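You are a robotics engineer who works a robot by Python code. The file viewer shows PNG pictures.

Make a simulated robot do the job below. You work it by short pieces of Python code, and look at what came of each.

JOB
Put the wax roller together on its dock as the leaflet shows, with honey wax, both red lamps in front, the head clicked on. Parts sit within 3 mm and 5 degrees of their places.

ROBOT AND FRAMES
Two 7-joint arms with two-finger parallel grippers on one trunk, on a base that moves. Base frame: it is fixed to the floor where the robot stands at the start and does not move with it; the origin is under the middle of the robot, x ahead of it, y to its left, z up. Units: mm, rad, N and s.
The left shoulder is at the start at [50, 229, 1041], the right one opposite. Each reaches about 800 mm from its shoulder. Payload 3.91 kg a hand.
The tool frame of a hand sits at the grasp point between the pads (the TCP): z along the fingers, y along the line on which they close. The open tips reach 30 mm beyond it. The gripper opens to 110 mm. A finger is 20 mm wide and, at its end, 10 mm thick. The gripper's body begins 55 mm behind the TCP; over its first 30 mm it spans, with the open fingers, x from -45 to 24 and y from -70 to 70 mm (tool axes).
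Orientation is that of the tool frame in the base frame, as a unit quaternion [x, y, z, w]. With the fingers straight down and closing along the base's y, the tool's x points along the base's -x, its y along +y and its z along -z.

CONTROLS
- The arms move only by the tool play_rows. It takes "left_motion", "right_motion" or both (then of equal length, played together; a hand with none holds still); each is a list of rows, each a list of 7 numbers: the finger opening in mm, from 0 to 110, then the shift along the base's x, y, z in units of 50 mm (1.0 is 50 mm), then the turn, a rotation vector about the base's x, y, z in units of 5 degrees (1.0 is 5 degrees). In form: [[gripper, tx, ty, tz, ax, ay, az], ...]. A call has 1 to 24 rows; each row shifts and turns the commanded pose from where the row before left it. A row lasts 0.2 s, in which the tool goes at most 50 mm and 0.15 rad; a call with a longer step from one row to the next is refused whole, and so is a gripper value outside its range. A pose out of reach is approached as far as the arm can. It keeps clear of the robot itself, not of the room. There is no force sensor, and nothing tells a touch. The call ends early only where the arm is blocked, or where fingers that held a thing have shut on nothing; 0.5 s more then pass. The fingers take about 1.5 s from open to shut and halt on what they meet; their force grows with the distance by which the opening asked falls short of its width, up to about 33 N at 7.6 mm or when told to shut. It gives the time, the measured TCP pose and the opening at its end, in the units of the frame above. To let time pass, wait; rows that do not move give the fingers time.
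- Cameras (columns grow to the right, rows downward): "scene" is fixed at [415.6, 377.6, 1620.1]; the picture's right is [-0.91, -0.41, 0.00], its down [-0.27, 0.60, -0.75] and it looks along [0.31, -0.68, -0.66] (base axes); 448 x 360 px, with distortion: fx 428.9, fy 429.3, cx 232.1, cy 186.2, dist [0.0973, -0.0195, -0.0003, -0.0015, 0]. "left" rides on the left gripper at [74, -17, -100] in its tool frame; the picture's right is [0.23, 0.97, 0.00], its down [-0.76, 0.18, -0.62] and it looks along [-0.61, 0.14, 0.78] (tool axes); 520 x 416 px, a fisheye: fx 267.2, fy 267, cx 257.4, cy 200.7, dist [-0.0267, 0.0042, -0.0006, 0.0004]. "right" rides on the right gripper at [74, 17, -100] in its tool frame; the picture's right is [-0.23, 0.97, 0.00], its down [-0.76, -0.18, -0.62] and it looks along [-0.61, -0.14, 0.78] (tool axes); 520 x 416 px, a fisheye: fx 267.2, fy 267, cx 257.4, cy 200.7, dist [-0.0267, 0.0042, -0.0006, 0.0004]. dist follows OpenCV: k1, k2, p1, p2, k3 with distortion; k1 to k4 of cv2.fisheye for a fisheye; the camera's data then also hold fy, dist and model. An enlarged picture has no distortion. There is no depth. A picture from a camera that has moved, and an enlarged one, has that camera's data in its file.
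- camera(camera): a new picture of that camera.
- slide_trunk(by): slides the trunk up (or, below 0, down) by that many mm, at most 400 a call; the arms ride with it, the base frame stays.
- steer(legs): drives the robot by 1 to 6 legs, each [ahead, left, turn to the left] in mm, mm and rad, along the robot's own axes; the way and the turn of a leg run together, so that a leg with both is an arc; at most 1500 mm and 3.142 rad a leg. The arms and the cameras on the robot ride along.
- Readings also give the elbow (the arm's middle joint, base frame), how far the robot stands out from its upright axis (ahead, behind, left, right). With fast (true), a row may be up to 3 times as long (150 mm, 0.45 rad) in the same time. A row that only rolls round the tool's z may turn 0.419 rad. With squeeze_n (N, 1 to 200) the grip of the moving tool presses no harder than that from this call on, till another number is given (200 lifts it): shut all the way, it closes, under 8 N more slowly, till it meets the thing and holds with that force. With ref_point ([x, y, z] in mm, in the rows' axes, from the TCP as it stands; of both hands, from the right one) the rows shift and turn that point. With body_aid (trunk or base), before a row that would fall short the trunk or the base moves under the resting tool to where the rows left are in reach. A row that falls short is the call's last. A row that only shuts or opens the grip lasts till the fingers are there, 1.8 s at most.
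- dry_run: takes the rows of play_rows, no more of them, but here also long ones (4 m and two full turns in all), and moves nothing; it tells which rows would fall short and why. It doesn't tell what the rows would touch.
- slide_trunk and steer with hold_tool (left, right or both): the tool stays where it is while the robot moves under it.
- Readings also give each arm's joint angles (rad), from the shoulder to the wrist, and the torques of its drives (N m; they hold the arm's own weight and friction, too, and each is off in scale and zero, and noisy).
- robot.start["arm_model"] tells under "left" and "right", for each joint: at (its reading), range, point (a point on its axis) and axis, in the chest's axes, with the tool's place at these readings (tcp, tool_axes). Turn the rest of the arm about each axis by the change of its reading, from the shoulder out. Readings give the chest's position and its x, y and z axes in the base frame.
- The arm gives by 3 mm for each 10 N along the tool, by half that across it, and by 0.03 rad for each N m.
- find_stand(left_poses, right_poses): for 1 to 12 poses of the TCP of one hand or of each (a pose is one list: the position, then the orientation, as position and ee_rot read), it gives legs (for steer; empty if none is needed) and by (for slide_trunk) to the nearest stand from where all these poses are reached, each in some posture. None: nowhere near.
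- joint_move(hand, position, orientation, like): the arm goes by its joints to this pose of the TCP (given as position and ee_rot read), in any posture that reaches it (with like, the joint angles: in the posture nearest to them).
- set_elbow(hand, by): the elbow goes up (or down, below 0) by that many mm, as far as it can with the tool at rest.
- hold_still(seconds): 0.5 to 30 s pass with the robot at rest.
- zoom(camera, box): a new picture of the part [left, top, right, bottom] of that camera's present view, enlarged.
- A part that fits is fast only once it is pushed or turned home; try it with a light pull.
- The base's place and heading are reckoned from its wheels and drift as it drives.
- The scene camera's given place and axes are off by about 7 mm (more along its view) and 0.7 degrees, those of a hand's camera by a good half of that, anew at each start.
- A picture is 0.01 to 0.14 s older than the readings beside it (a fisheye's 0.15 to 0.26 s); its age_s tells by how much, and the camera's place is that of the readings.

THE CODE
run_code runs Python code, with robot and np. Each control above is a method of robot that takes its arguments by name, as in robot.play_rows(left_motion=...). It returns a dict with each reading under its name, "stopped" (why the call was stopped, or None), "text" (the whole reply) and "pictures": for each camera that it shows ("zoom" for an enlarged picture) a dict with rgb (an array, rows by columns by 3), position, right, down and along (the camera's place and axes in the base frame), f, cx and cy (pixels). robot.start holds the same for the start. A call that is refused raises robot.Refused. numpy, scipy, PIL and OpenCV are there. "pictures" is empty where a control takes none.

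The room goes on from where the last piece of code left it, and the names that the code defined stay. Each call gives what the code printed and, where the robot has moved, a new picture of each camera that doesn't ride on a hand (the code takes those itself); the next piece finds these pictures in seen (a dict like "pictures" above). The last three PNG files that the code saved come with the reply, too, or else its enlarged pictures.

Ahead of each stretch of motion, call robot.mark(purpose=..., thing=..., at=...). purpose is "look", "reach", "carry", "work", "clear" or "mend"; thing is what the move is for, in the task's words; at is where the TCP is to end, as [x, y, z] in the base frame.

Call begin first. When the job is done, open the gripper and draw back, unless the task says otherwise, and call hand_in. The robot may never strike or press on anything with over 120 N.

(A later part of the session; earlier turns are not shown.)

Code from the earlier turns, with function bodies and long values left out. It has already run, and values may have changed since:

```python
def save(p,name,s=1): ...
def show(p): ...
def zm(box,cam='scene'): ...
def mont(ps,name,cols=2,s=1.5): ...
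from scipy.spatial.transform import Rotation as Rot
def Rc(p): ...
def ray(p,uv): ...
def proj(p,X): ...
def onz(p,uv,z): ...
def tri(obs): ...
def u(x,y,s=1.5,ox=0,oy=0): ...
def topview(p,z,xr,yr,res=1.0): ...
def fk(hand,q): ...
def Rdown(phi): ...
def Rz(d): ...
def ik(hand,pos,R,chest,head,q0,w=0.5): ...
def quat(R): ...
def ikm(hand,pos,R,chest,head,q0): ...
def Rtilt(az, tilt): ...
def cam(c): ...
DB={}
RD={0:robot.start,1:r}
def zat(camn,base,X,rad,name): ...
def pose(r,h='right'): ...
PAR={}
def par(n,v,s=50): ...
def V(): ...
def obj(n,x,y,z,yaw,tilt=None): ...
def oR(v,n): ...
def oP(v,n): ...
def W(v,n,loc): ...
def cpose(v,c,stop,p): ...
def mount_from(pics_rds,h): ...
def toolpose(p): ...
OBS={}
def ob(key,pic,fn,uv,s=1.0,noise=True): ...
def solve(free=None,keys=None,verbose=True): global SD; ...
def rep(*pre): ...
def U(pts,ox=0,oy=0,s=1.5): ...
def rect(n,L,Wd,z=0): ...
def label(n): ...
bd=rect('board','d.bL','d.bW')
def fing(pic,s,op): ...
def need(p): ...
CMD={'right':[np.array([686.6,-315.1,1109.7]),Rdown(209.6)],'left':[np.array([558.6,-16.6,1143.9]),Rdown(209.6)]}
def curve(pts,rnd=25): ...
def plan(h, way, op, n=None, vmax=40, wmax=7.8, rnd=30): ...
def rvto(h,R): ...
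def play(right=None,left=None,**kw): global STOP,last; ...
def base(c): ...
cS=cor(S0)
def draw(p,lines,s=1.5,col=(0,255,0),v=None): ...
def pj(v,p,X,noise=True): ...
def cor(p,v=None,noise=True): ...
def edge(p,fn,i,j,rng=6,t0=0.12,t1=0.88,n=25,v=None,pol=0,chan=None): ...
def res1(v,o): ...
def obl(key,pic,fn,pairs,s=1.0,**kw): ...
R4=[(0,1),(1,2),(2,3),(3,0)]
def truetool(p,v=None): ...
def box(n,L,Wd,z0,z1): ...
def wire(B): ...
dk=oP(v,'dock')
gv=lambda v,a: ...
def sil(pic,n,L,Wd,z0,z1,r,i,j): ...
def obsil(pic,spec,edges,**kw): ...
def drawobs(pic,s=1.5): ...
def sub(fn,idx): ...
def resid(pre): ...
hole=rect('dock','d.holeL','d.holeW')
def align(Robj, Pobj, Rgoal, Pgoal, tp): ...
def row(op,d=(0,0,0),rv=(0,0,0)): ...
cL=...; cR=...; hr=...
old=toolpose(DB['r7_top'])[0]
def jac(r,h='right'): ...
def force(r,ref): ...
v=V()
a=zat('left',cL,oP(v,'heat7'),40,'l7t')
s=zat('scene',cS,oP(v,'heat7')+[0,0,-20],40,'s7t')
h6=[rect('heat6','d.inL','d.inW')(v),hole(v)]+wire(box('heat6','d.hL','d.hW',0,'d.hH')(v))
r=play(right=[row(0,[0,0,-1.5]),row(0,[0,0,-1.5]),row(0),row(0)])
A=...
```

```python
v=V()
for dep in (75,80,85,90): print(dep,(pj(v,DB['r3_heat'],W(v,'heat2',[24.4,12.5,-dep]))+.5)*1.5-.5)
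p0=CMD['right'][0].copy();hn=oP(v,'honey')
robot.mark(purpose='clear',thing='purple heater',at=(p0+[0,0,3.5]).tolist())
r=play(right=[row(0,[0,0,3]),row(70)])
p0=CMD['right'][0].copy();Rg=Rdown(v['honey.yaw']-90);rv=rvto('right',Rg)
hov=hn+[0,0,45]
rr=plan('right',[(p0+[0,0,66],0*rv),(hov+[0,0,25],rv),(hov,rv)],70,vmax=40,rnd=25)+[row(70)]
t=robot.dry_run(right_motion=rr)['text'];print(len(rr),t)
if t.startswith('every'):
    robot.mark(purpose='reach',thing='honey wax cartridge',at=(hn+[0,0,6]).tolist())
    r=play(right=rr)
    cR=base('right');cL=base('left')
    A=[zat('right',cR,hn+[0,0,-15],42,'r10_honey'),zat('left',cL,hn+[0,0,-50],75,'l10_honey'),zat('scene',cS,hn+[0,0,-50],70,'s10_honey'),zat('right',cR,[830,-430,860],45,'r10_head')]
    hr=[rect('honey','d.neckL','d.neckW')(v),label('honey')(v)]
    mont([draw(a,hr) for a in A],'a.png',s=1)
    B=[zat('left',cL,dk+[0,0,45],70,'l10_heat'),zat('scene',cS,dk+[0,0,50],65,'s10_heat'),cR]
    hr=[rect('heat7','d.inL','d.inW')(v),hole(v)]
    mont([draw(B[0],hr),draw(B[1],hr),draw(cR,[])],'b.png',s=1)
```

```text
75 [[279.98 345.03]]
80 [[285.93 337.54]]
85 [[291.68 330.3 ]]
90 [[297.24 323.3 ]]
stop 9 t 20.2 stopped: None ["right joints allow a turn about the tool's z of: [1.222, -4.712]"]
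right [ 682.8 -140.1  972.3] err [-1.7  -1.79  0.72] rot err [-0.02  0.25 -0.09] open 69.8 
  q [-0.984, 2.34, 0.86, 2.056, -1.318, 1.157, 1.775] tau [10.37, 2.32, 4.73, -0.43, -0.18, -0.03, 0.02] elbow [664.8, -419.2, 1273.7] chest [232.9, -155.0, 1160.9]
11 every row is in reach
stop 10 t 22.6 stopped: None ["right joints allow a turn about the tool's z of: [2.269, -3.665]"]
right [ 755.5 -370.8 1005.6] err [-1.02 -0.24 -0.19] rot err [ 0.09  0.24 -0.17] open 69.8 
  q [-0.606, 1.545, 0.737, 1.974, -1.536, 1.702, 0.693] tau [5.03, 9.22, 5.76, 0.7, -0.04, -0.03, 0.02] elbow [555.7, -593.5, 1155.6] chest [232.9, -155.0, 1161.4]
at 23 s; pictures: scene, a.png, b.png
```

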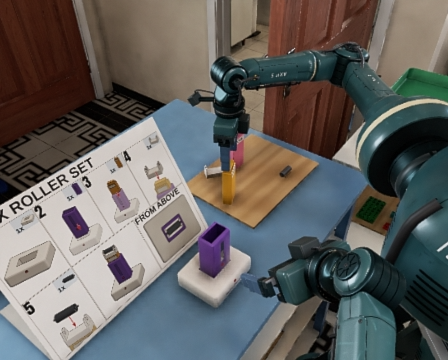

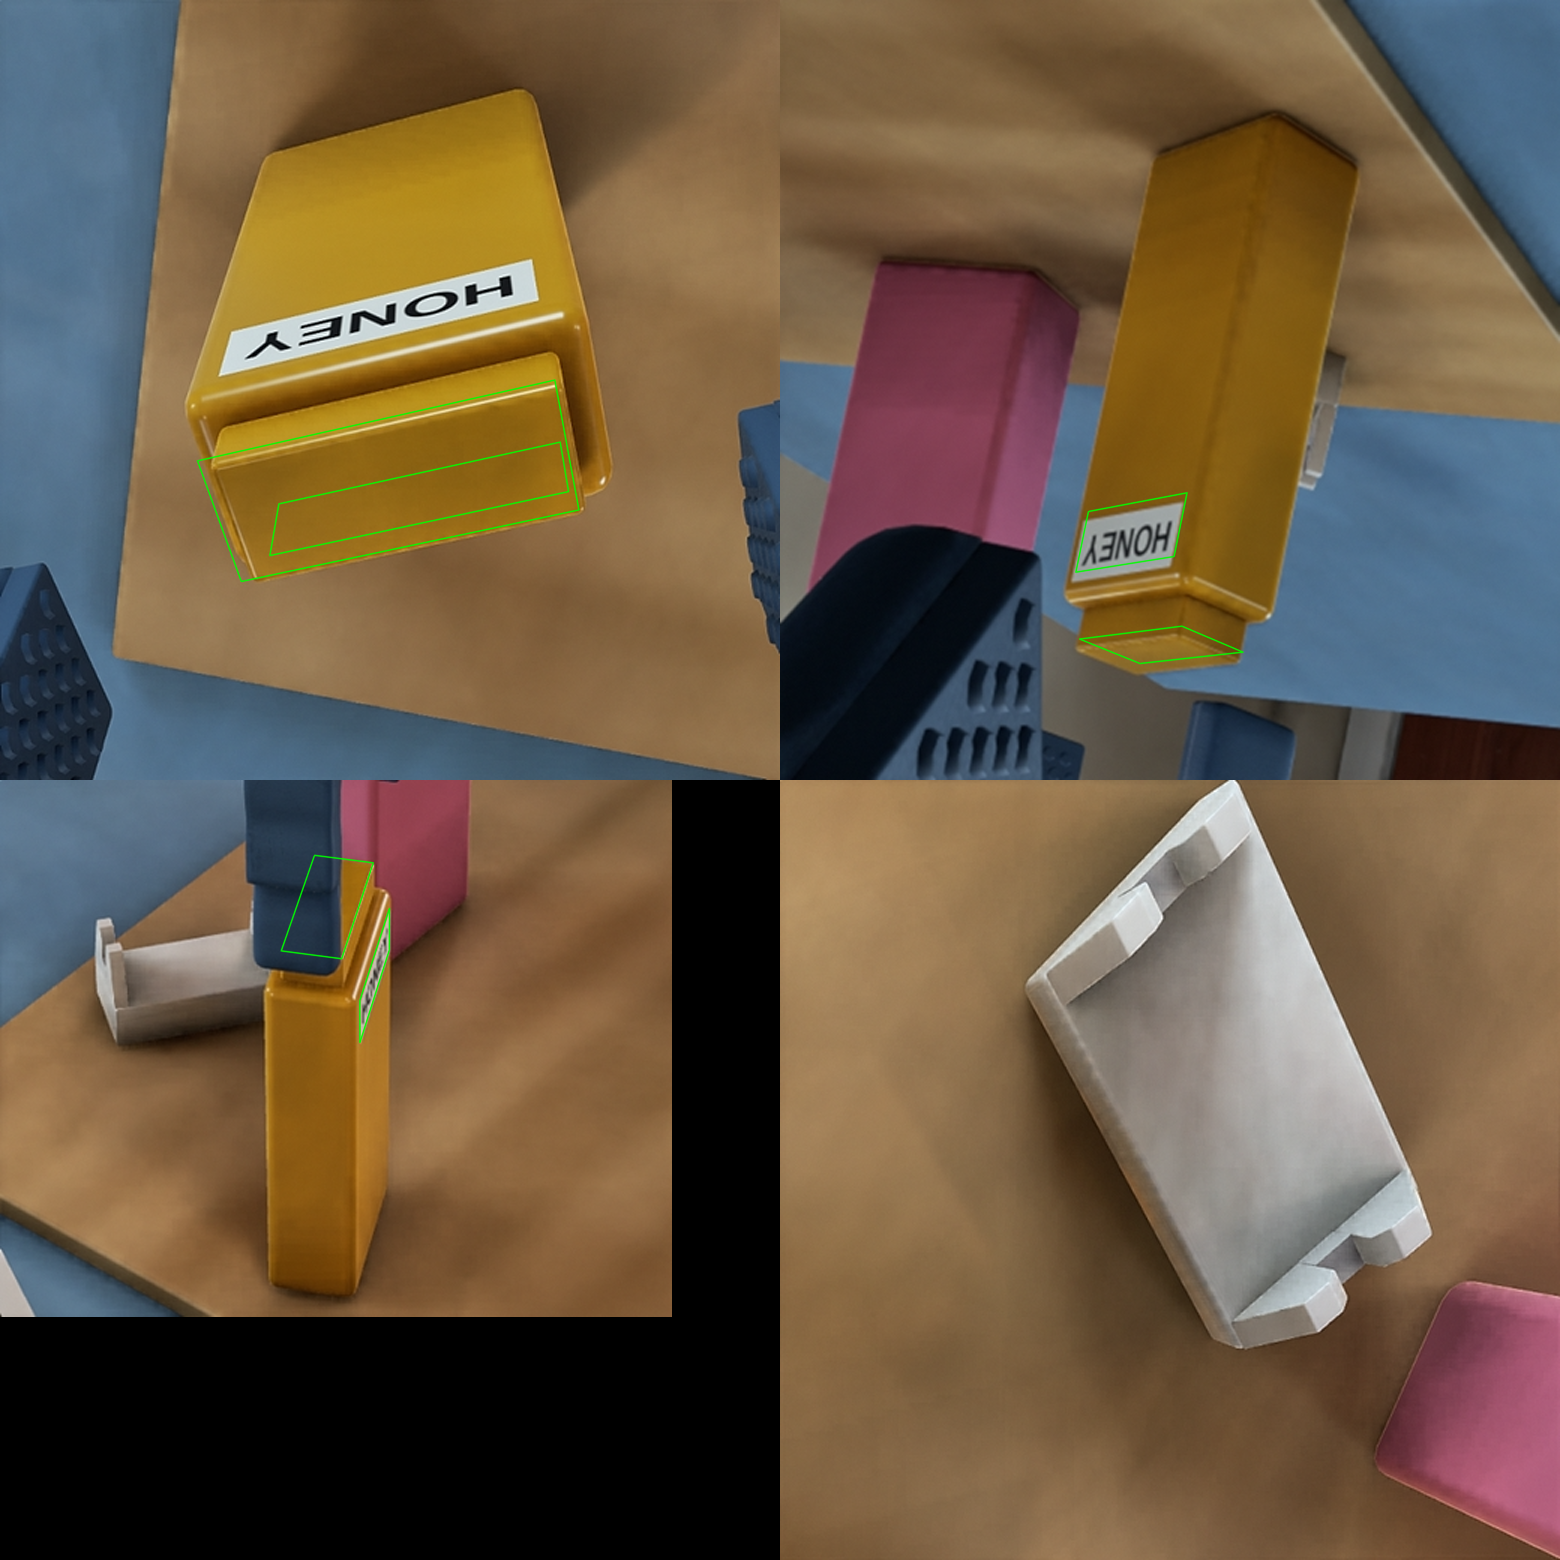

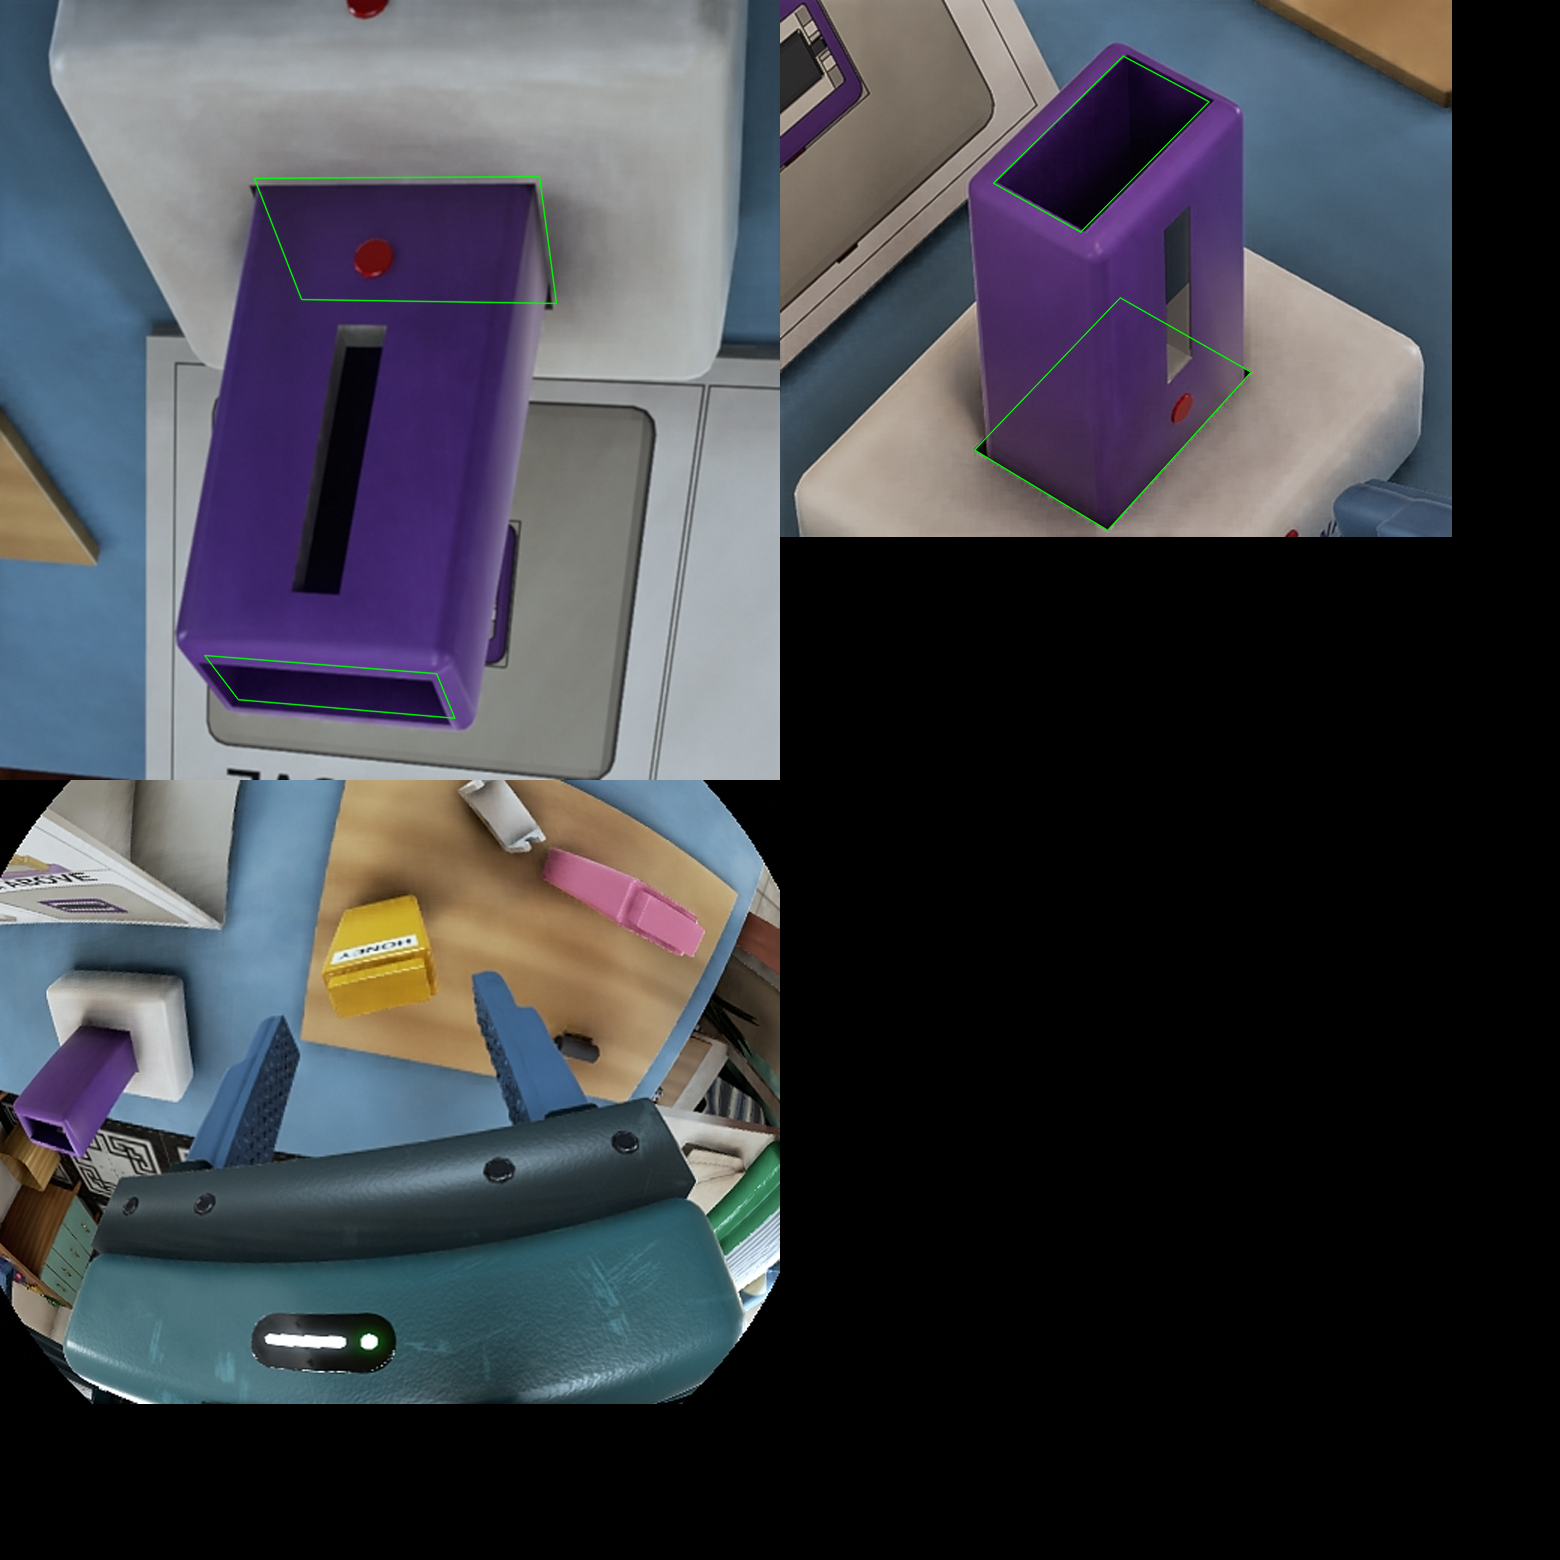

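```python
Ls=[DB[k] for k in ('l3_dock','l10_heat')];print([(p['position'],p['along'].round(4).tolist(),p['right'].round(4).tolist()) for p in Ls])
LFIX={k:np.mean([p[k] for p in Ls],0) for k in ('position','right','down','along')}
def need(p):
    if p['cam']!='scene':
        k=f"{p['cam']}{p['stop']}";still=p['cam']=='left' and p['stop']>=3
        if still: p.update(LFIX)
        if k+'.t0' not in PAR:
            for i in range(3): par(f'{k}.t{i}',0,0.7);par(f'{k}.r{i}',0,0.12)
        if still and p['stop']>3 and 'tie'+k not in OBS:
            for i in range(3):
                for c in 'tr': par(f'{k}.{c}{i}',PAR[f'left3.{c}{i}'][0],10)
            OBS['tie'+k]=('fn',None,lambda v:np.array([(v[f'{k}.t{i}']-v[f'left3.t{i}'])/.25 for i in range(3)]+[(v[f'{k}.r{i}']-v[f'left3.r{i}'])/.04 for i in range(3)]),None,1,0)
_zat=zat
def zat(*a):
    p=_zat(*a);need(p);return p
import re
for n in PAR:
    if re.match(r'(left|right)\d+\.',n): PAR[n][2]=0.7 if '.t' in n else 0.12
for k in ('l3_dock','l3_honey','l3_heat','l6','l6b','l8','l8t','l10_heat','l10_honey'): need(DB[k])
DB['left_full3'].update(LFIX);cL=cor(DB['left_full3'])
# the pictures of stop 6 were taken before the arm had settled: keep the dock corners only, and the heater's size as a prior
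for k in [k for k in OBS if 'heat6' in k]+['r6_top']: del OBS[k]
for n in ('d.hL','d.hW','d.hH','d.hr'): par(n,PAR[n][0],0.6)
for n in [n for n in PAR if n.startswith(('heat6.','heat2.'))]: del PAR[n]
def labelB(n): return lambda v: W(v,n,[[-sx*v['d.labL']/2,-v['d.cW']/2,-v[zz]] for sx,zz in ((1,'d.labT'),(-1,'d.labT'),(-1,'d.labB'),(1,'d.labB'))])
ob('r10_lab','r10_honey',labelB('honey'),U([(539,301),(218,377),(233,331),(532,260)]))
ob('r10_bc','r10_honey',sub(bd,[0]),U([(112,658)]),2)
ob('l10_lab','l10_honey',label('honey'),U([(1171,566),(1073,582),(1085,520),(1184,502)],780))
ob('l10_hole','l10_heat',sub(hole,[0,1,3]),U([(535,184),(250,187),(552,309)]))
ob('l10_top','l10_heat',rect('heat7','d.inL','d.inW'),U([(433,681),(200,663),(234,707),(450,725)]),2)
ob('s10_top','s10_heat',rect('heat7','d.inL','d.inW'),U([(1083,230),(1212,100),(1126,54),(997,182)],780),1.5)
solve(verbose=False)
par('d.cH',114,5);par('d.cr',2,1);par('d.neckH',10,2)
def CS(n): return (n,'d.cL','d.cW','d.neckH','d.cH','d.cr')
for rng in (9,3):
    obsil('r10_honey',CS('honey'),[(6,7),(3,7),(2,6),(1,2)],rng=rng,chan=[.6,.4,-1])
    obsil('l10_honey',CS('honey'),[(4,5),(4,7),(1,5),(3,7)],rng=rng,chan=[.6,.4,-1.3])
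    obsil('r1_honey',CS('honey'),[(4,5),(1,5),(3,7)],rng=rng,chan=[.6,.4,-1.3])
    obsil('s10_honey',CS('honey'),[(3,7),(1,5),(4,7)],rng=rng,chan=[.6,.4,-1.3])
    solve(free=['honey.','d.c','d.neckH'],verbose=False)
obl('s10h','s10_heat',rect('heat7','d.inL','d.inW'),R4,rng=3)
solve(verbose=False);rep('honey.','heat7.','dock.','board.','rose.','d.','right.','right10','left3','left10');resid(['r10','l10','s10','r1_honey'])
mont([drawobs(k) for k in ('r10_honey','l10_honey','r1_honey','s10_honey')],'a.png',s=1)
v=V();print(truetool(DB['r10_honey'])[0],CMD['right'][0])
```

```text
[(array([ 402.3,   11.1, 1091.1]), [0.8894, -0.4514, -0.072], [0.4354, 0.8845, -0.1676]), (array([ 401.5,   10.6, 1091.2]), [0.8901, -0.4503, -0.0702], [0.4343, 0.8848, -0.1689])]
honey. x=756.10(0.42) y=-370.61(0.43) z=960.12(0.78) yaw=102.43(0.18)
heat7. x=683.83(0.72) y=-138.91(0.78) z=978.74(0.93) yaw=78.23(0.47) rx=-0.08(0.67) ry=0.27(0.49)
dock. x=684.56(0.57) y=-138.98(0.62) z=879.55(0.91) yaw=78.38(0.14)
board. x=736.53(0.61) y=-485.71(0.72) z=845.72(1.20) yaw=75.95(0.14)
rose. x=794.78(0.54) y=-500.71(0.57) z=960.12(0.78) yaw=75.94(0.28)
d. holeL=59.10(0.20) holeW=41.07(0.17) inL=48.73(0.25) inW=24.96(0.18) neckL=39.48(0.25) neckW=15.41(0.25) cW=24.03(0.21) cL=47.40(0.29) labL=37.76(0.14) labT=13.67(0.23) labB=27.65(0.24) bL=317.66(1.21) bW=237.69(0.94) fw=19.38(0.32) fz=29.90(0.30) hL=57.38(0.60) hW=39.11(0.60) hH=124.35(0.60) hr=3.14(0.60) holeD=25.72(0.33) cH=113.86(0.44) cr=2.69(0.40) neckH=10.03(1.93)
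right. t0=2.55(0.34) r0=-0.33(0.12) t1=1.04(0.40) r1=-0.19(0.11) t2=3.12(0.69) r2=0.11(0.10) f=-0.09(0.34)
right10 .t0=-0.74(0.50) .r0=0.02(0.10) .t1=-0.01(0.51) .r1=-0.09(0.10) .t2=-1.01(0.64) .r2=-0.02(0.10)
left3 .t0=0.10(0.64) .r0=0.11(0.11) .t1=-0.67(0.70) .r1=0.02(0.10) .t2=-0.32(0.68) .r2=0.04(0.11)
left10 .t0=0.14(0.67) .r0=0.13(0.11) .t1=-0.81(0.73) .r1=0.04(0.10) .t2=-0.41(0.71) .r2=0.03(0.11)
{'r1_honey': [0.7, -0.7, -1.0, -1.2, 0.7, -0.6, 1.1, -1.0], 'r1_honeyL': [-1.5, -0.5, 0.9, 0.4, 1.0, 0.4, 0.6, -0.8], 'r10_lab': [0.4, -0.0, 0.5, -0.0, -0.8, 0.8, 0.4, -0.3], 'r10_bc': [-1.2, 0.6], 'l10_lab': [-0.3, 0.1, -0.2, 0.1, 0.0, 0.7, -0.4, 0.2], 'l10_hole': [-0.3, -0.4, -0.2, -0.9, -0.1, 0.1], 'l10_top': [-0.2, -0.3, 0.3, 0.5, -0.2, 0.2, 0.4, -0.3], 's10_top': [0.5, 0.4, 0.2, -0.0, 0.5, 0.1, -0.1, -0.4], 'r10_honey_honey_67_01': [-0.1, -0.2], 'r10_honey_honey_37_01': [1.1, -0.4], 'r10_honey_honey_26_01': [-0.0, -0.1], 'r10_honey_honey_12_01': [0.0, -0.0], 'l10_honey_honey_45_01': [0.3, 0.3], 'l10_honey_honey_47_01': [0.9, 0.7], 'l10_honey_honey_15_01': [-0.3, 0.4], 'l10_honey_honey_37_01': [-0.3, -0.5], 'r1_honey_honey_45_01': [0.2, 0.6], 'r1_honey_honey_15_01': [-0.2, 0.2], 'r1_honey_honey_37_01': [1.3, 0.2], 's10_honey_honey_37_01': [-0.3, -0.2], 's10_honey_honey_15_01': [0.4, 0.5], 's10_honey_honey_47_01': [-0.6, -0.5], 's10h_01': [0.3, 0.3], 's10h_12': [0.4, 0.3], 's10h_23': [-0.0, 0.2], 's10h_30': [0.4, 0.1]}
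[ 755.14 -371.2  1006.91] [ 756.52 -370.56 1005.79]
at 23 s; pictures: a.png
```

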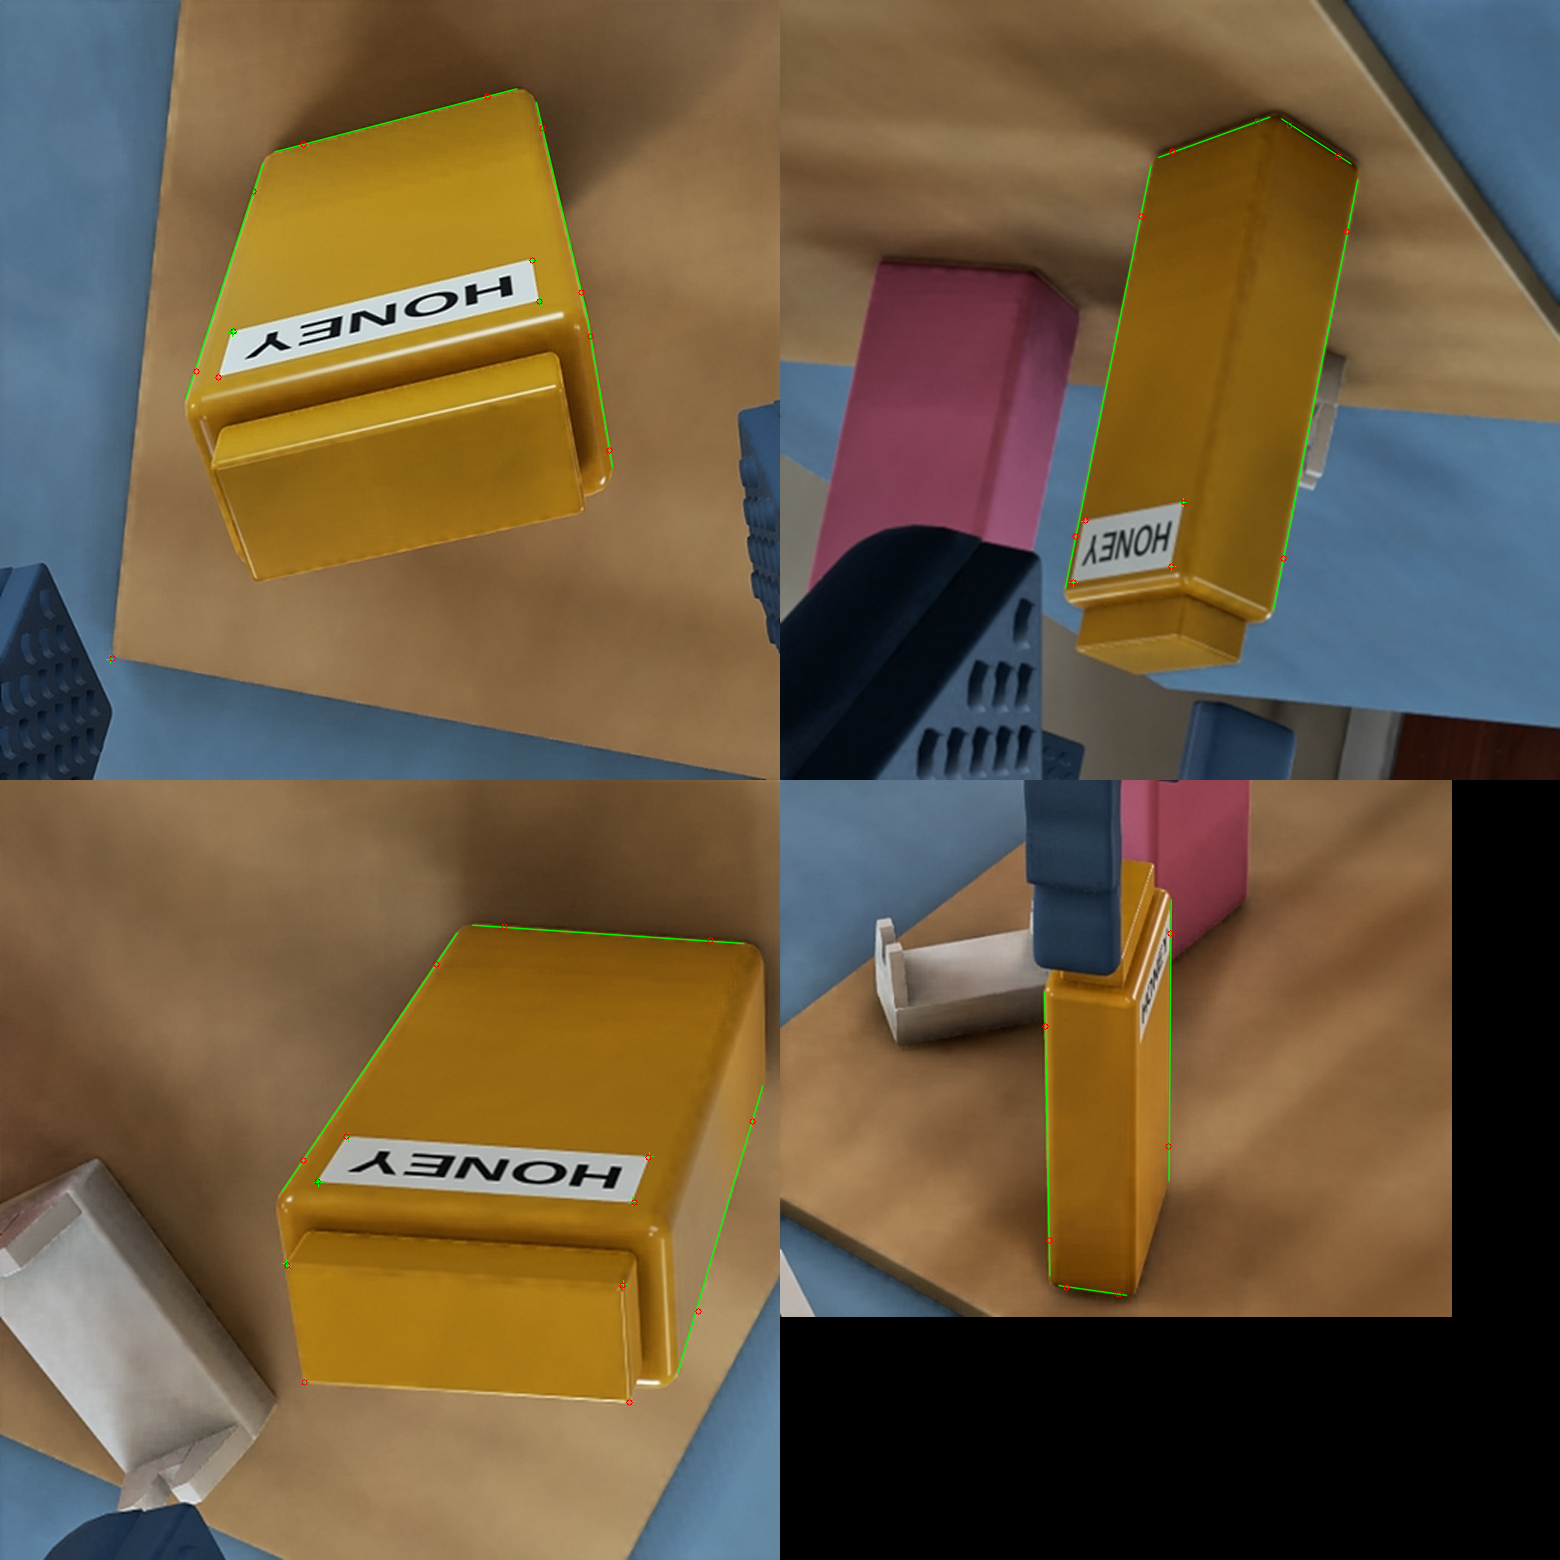

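```python
zat('right',cR,[657,-520,855],40,'r10_roll');zat('right',cR,oP(v,'heat7')+[0,0,-10],40,'r10_heat');zat('right',cR,oP(v,'rose')+[0,0,-20],50,'r10_rose')
tp,_=truetool(DB['r10_honey']);hn=oP(v,'honey');g=CMD['right'][0]+(hn+[0,0,5]-tp)
rv=rvto('right',Rdown(v['honey.yaw']-90))+[0,-0.15,0.1]
rr=plan('right',[(g,rv)],60,vmax=18)
robot.mark(purpose='reach',thing='honey wax cartridge',at=g.tolist())
r=play(right=rr+[row(0),row(0)])
cR=base('right')
A=[zat('right',cR,hn+[0,0,-25],50,'r11_honey'),zat('left',cL,hn+[0,0,-50],75,'l11_honey')]
hr=[rect('honey','d.neckL','d.neckW')(v),label('honey')(v),labelB('honey')(v)]
mont([draw(a,hr) for a in A],'a.png',s=1)
```

```text
stop 11 t 24.6 stopped: None ["right joints allow a turn about the tool's z of: [2.269, -3.665]"]
right [ 756.2 -369.7  964.2] err [-1.28  0.27  0.19] rot err [ 0.24  0.06 -0.01] open 47.4 
  q [-0.654, 1.531, 0.658, 1.981, -1.6, 1.581, 0.681] tau [5.16, 8.8, 5.73, 0.95, -0.13, -0.01, -0.02] elbow [552.0, -594.4, 1150.6] chest [232.8, -155.0, 1161.4]
at 25 s; pictures: scene, a.png
```

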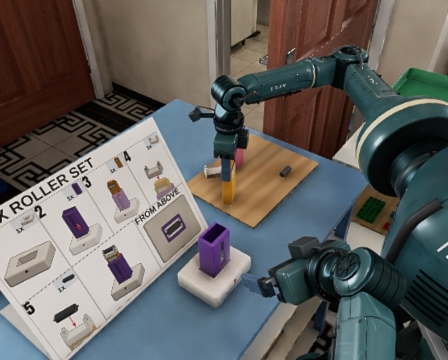

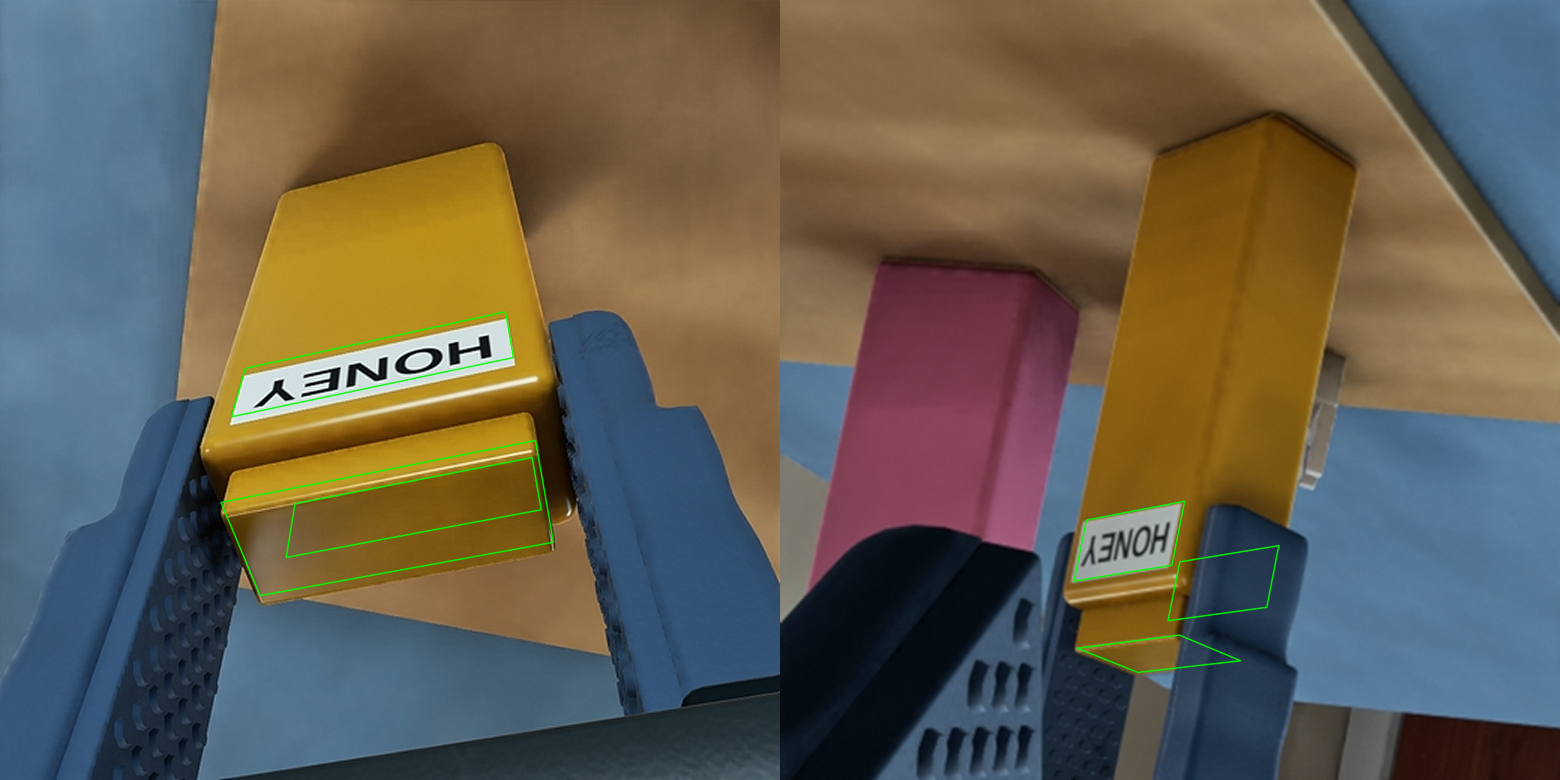

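```python
v=V();p0=CMD['right'][0].copy();ht=oP(v,'heat7')
hov=np.array([ht[0]+1.2,ht[1]+0.6,p0[2]+ht[2]-(v['honey.z']-v['d.cH'])+4])
rv=np.array([0,0,v['heat7.yaw']-v['honey.yaw']]);print(hov,rv)
rr=plan('right',[(p0+[0,0,60],0*rv),([712,-225,1122],rv*.8),(hov+[0,0,18],rv),(hov,rv)],0,vmax=40,rnd=35)+[row(0),row(0)]
t=robot.dry_run(right_motion=rr)['text'];print(len(rr),t)
if t.startswith('every'):
    robot.mark(purpose='carry',thing='honey wax cartridge into the heater',at=(hov+[0,0,-87]).tolist())
    r=play(right=rr)
    cR=base('right')
    A=[zat('right',cR,hov+[0,0,-40],55,'r12'),zat('right',cR,ht+[5,0,5],42,'r12b'),zat('scene',cS,ht+[0,0,15],42,'s12'),zat('left',cL,ht+[0,0,50],72,'l12')]
    obj('hon12',ht[0],ht[1],ht[2]+4+v['d.cH'],v['heat7.yaw'],tilt=1);v=V()
    hr=[rect('heat7','d.inL','d.inW')(v),label('hon12')(v),labelB('hon12')(v)]
    mont([draw(a,[]) for a in A],'a.png',s=1)
    B=[zat('left',cL,ht+[0,0,10],42,'l12b'),zat('left',cL,dk+[0,0,10],45,'l12d')]
    mont([draw(a,[]) for a in B],'b.png',s=1)
```

```text
[ 685.03 -138.31 1100.49] [  0.    0.  -24.2]
12 every row is in reach
stop 12 t 27.1 stopped: None ["right joints allow a turn about the tool's z of: [1.396, -4.712]"]
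right [ 686.2 -138.2 1099.8] err [ 1.17  0.11 -0.69] rot err [ 0.19  0.24 -0.04] open 47.4 
  q [-0.737, 2.344, 0.969, 1.955, -1.04, 1.426, 1.662] tau [9.97, 2.29, 5.17, -2.0, -0.17, 0.06, -0.05] elbow [635.4, -434.4, 1322.1] chest [234.8, -155.8, 1162.2]
at 27 s; pictures: scene, a.png, b.png
```

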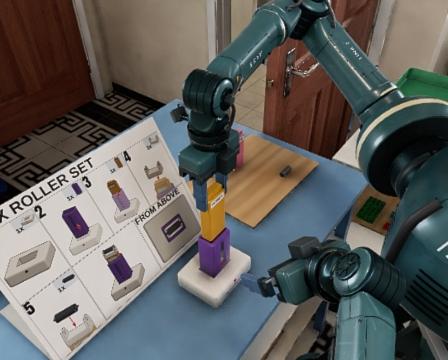

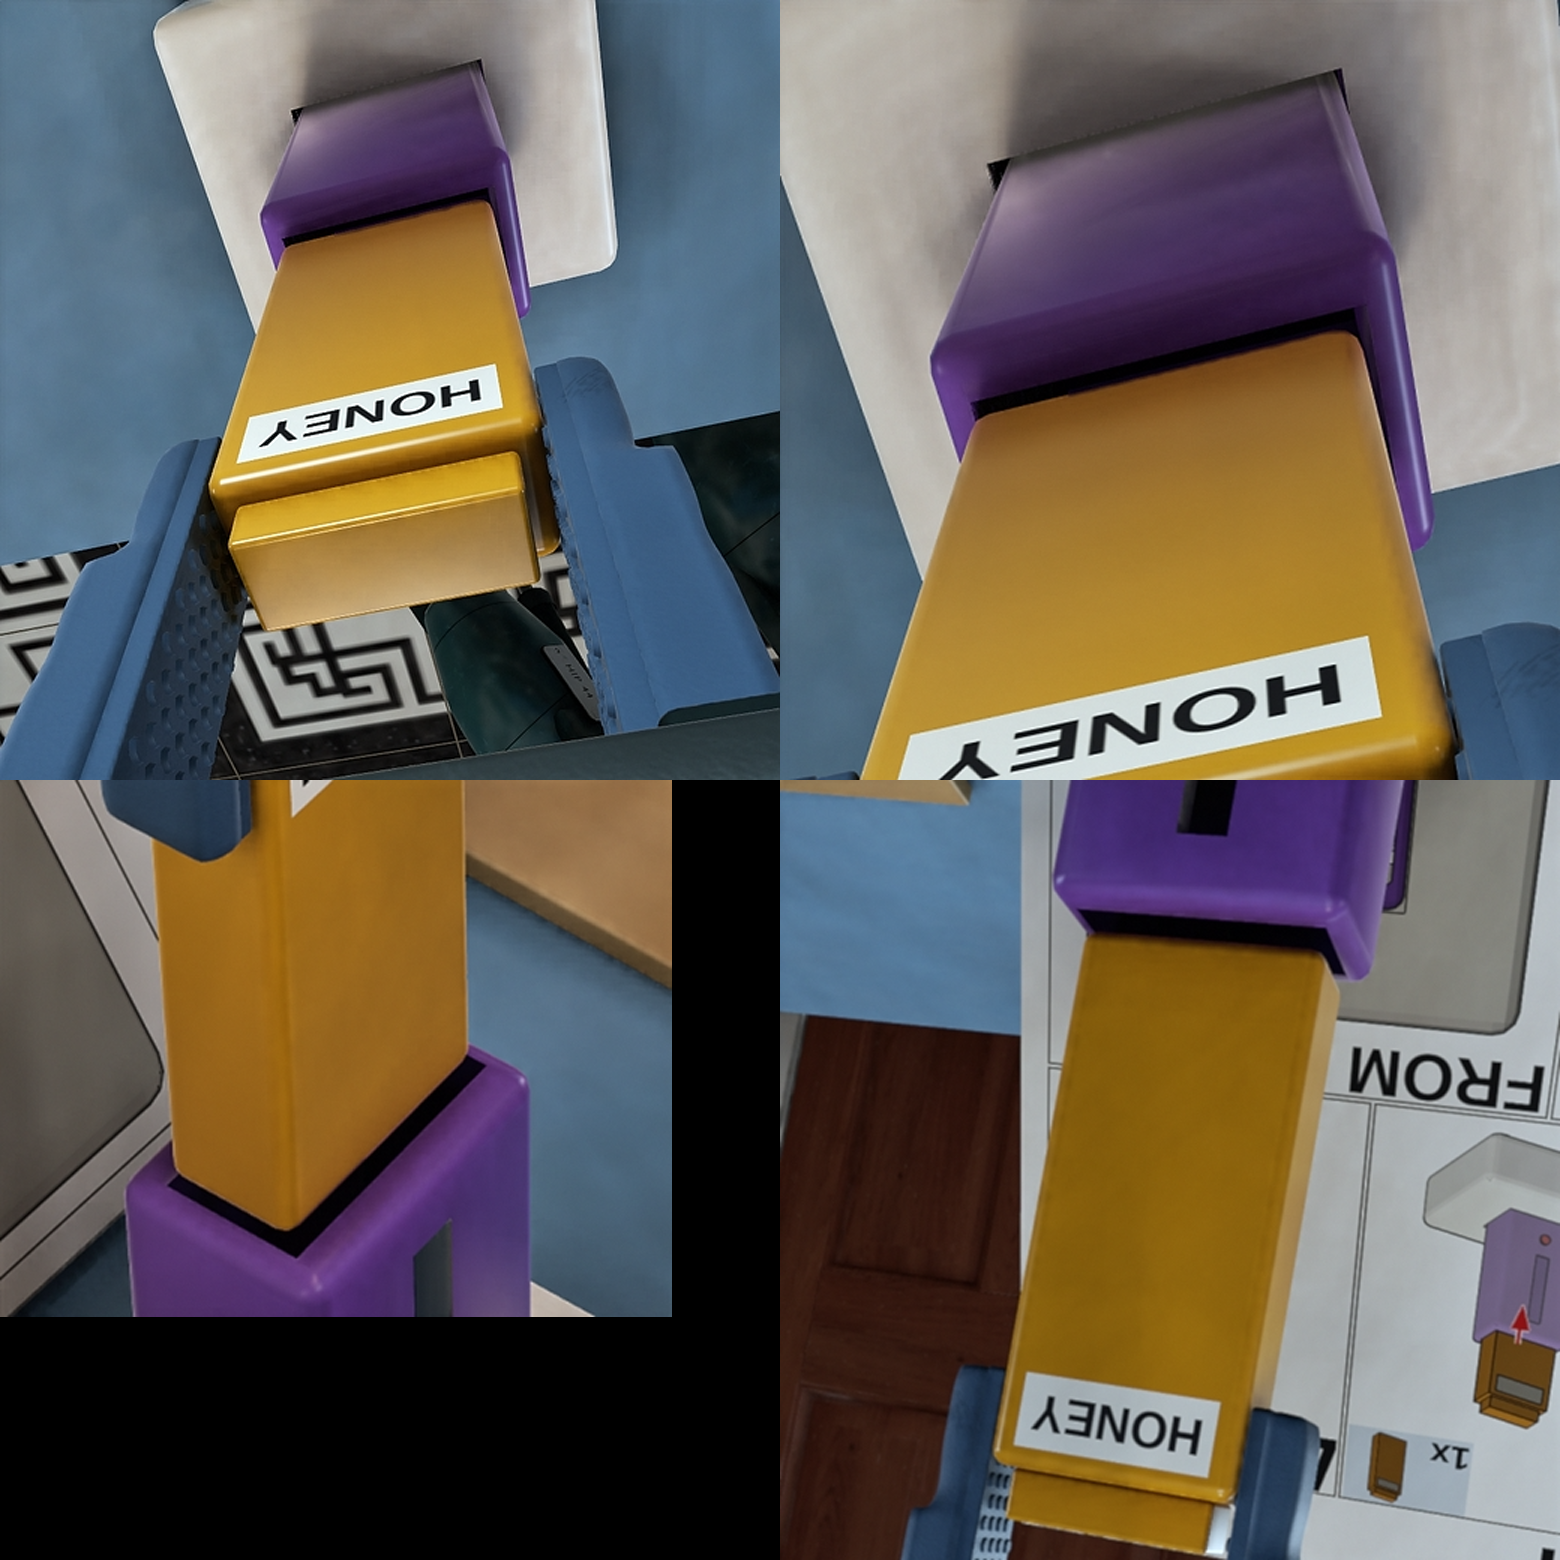

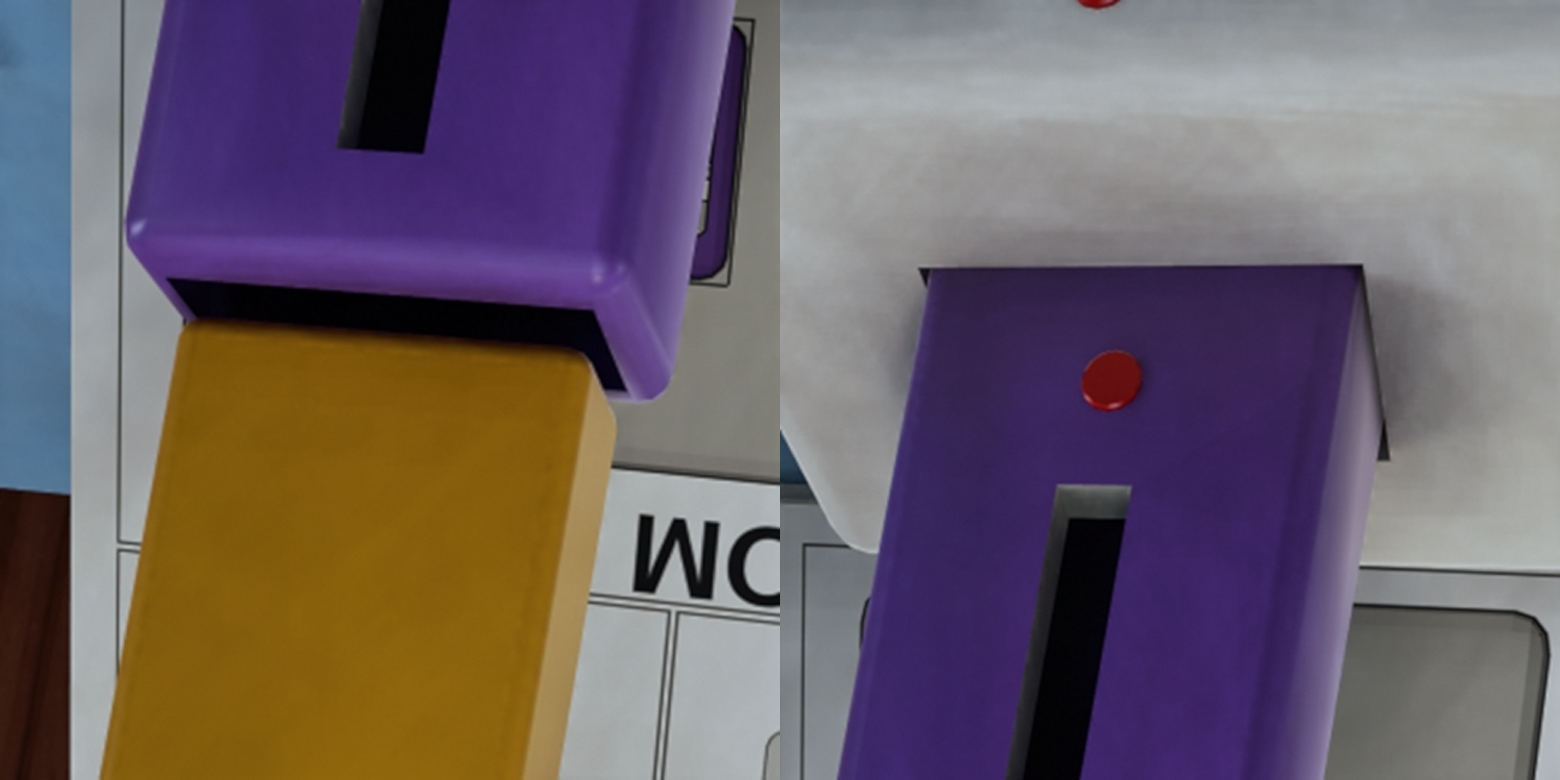

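```python
hin=rect('heat7','d.inL','d.inW')
par('d.labo',0.3,0.3)
def label(n): return lambda v: W(v,n,[[sx*v['d.labL']/2,v['d.cW']/2,-v[zz]] for sx,zz in ((1,'d.labT'),(-1,'d.labT'),(-1,'d.labB'),(1,'d.labB'))])
ob('r12_lab','r12',labelB('hon12'),U([(503,408),(236,464),(250,417),(496,364)]))
ob('r12b_hole','r12b',sub(hole,[3,2]),U([(986,164),(1342,68)],780))
ob('r12b_in','r12b',sub(hin,[3,2]),U([(972,403),(1356,307)],780),1.5)
ob('s12_in','s12',sub(hin,[0,1,3]),U([(297,1257),(485,1064),(168,1186)],0,780))
ob('l12_lab','l12',label('hon12'),U([(1207,1477),(1014,1447),(1027,1371),(1220,1401)],780,780))
ob('l12b_in','l12b',sub(hin,[0,1,3]),U([(594,311),(166,278),(626,391)]))
ob('l12d_hole','l12d',sub(hole,[0,1,3]),U([(1363,264),(919,268),(1390,460)],780))
solve(verbose=False);rep('hon12.')
H7=('heat7','d.hL','d.hW',0,'d.hH','d.hr')
for rng in (7,3):
    obsil('r12b',CS('hon12'),[(6,7),(3,7,.3,.85),(2,6,.3,.6)],rng=rng)
    obsil('s12',CS('hon12'),[(4,5),(4,7),(3,7,.4,.9),(1,5,.45,.9)],rng=rng)
    obsil('l12b',CS('hon12'),[(4,5),(1,5,.55,.95),(3,7,.6,.95)],rng=rng)
    obsil('l12',CS('hon12'),[(1,5,.2,.9),(3,7,.2,.9)],rng=rng)
    obsil('r12b',H7,[(3,7,.1,.7),(2,6,.1,.7),(1,2)],rng=rng)
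    obsil('l12d',H7,[(1,5,.3,.75),(3,7,.45,.75)],rng=rng)
    obsil('l12b',H7,[(1,5,.02,.2)],rng=rng)
    obsil('s10_heat',H7,[(1,5,.05,.7),(3,7,.05,.7),(1,2),(2,3)],rng=min(rng,4))
    solve(free=['hon12.','heat7.','d.h'],verbose=False)
solve(verbose=False);rep('hon12.','heat7.','dock.','d.','right.','right12');resid(['r12','l12','s12','s10_heat'])
mont([drawobs(k) for k in ('r12b','s12','l12b','l12')],'a.png',s=1)
v=V();b=W(v,'hon12',[0,0,-v['d.cH']]);print('bottom in heater frame',(b-oP(v,'heat7'))@oR(v,'heat7'));print(truetool(DB['r12'])[0],CMD['right'][0])
```

```text
hon12. x=684.58(0.57) y=-138.10(0.55) z=1096.65(0.76) yaw=78.26(0.38) rx=-0.18(0.66) ry=0.21(0.35)
hon12. x=684.77(0.52) y=-138.26(0.52) z=1096.61(0.72) yaw=78.23(0.25) rx=0.36(0.14) ry=-0.12(0.12)
heat7. x=683.80(0.48) y=-138.69(0.50) z=979.09(0.75) yaw=78.44(0.20) rx=-0.01(0.21) ry=0.06(0.12)
dock. x=684.67(0.49) y=-138.67(0.51) z=879.81(0.84) yaw=78.37(0.13)
d. holeL=59.12(0.17) holeW=41.07(0.16) inL=48.82(0.17) inW=24.98(0.14) neckL=39.49(0.24) neckW=15.42(0.25) cW=23.98(0.19) cL=47.68(0.21) labL=37.82(0.13) labT=13.69(0.22) labB=27.77(0.23) bL=317.79(1.17) bW=238.03(0.91) fw=19.37(0.32) fz=29.90(0.30) hL=57.71(0.26) hW=39.21(0.42) hH=124.35(0.60) hr=3.47(0.42) holeD=25.76(0.32) cH=114.04(0.36) cr=2.87(0.31) neckH=10.31(1.93) labo=0.30(0.30)
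right. t0=2.60(0.30) r0=-0.34(0.11) t1=1.02(0.38) r1=-0.20(0.10) t2=3.30(0.66) r2=0.11(0.09) f=-0.20(0.32)
right12 .t0=0.35(0.51) .r0=0.04(0.10) .t1=-0.32(0.54) .r1=0.01(0.10) .t2=0.65(0.56) .r2=-0.02(0.10)
{'r12_lab': [0.1, -0.3, 0.6, -0.4, 0.1, 0.2, -0.4, -0.0], 'r12b_hole': [0.6, -0.2, -0.3, 0.2], 'r12b_in': [-0.7, -0.1, 5.6, -1.3], 's12_in': [-0.6, 0.5, -0.4, 1.0, -0.0, -0.0], 'l12_lab': [-0.0, 0.6, -0.0, -1.2, 0.1, 0.4, -0.0, 0.6], 'l12b_in': [-1.3, -0.1, 0.8, 0.7, 0.0, 0.4], 'l12d_hole': [-0.3, -0.1, -0.1, -0.3, -0.3, -0.0], 'r12b_hon12_67_01': [-0.0, 0.6], 'r12b_hon12_37_01': [-0.3, -0.2], 'r12b_hon12_26_01': [0.5, 0.5], 's12_hon12_45_01': [0.8, 1.2], 's12_hon12_47_01': [-0.9, -0.6], 's12_hon12_37_01': [-1.1, -0.6], 's12_hon12_15_01': [1.4, 0.4], 'l12b_hon12_45_01': [-0.8, -0.8], 'l12b_hon12_15_01': [-0.2, -0.1], 'l12b_hon12_37_01': [-0.1, -0.1], 'l12_hon12_15_01': [-0.4, 0.2], 'l12_hon12_37_01': [0.2, 0.2], 'r12b_heat7_37_01': [-0.1, 1.0], 'r12b_heat7_26_01': [-0.2, 0.3], 'r12b_heat7_12_01': [0.2, 0.2], 'l12d_heat7_15_01': [-0.6, 0.7], 'l12d_heat7_37_01': [-0.0, 0.1], 'l12b_heat7_15_01': [-0.5, -0.4], 's10_heat_heat7_15_01': [0.4, 0.3], 's10_heat_heat7_37_01': [1.1, 0.4], 's10_heat_heat7_12_01': [-0.7, -0.8], 's10_heat_heat7_23_01': [-0.4, 0.3]}
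bottom in heater frame [ 0.85 -0.16  3.49]
[ 685.51 -138.69 1099.83] [ 685.03 -138.31 1100.49]
at 27 s; pictures: a.png
```

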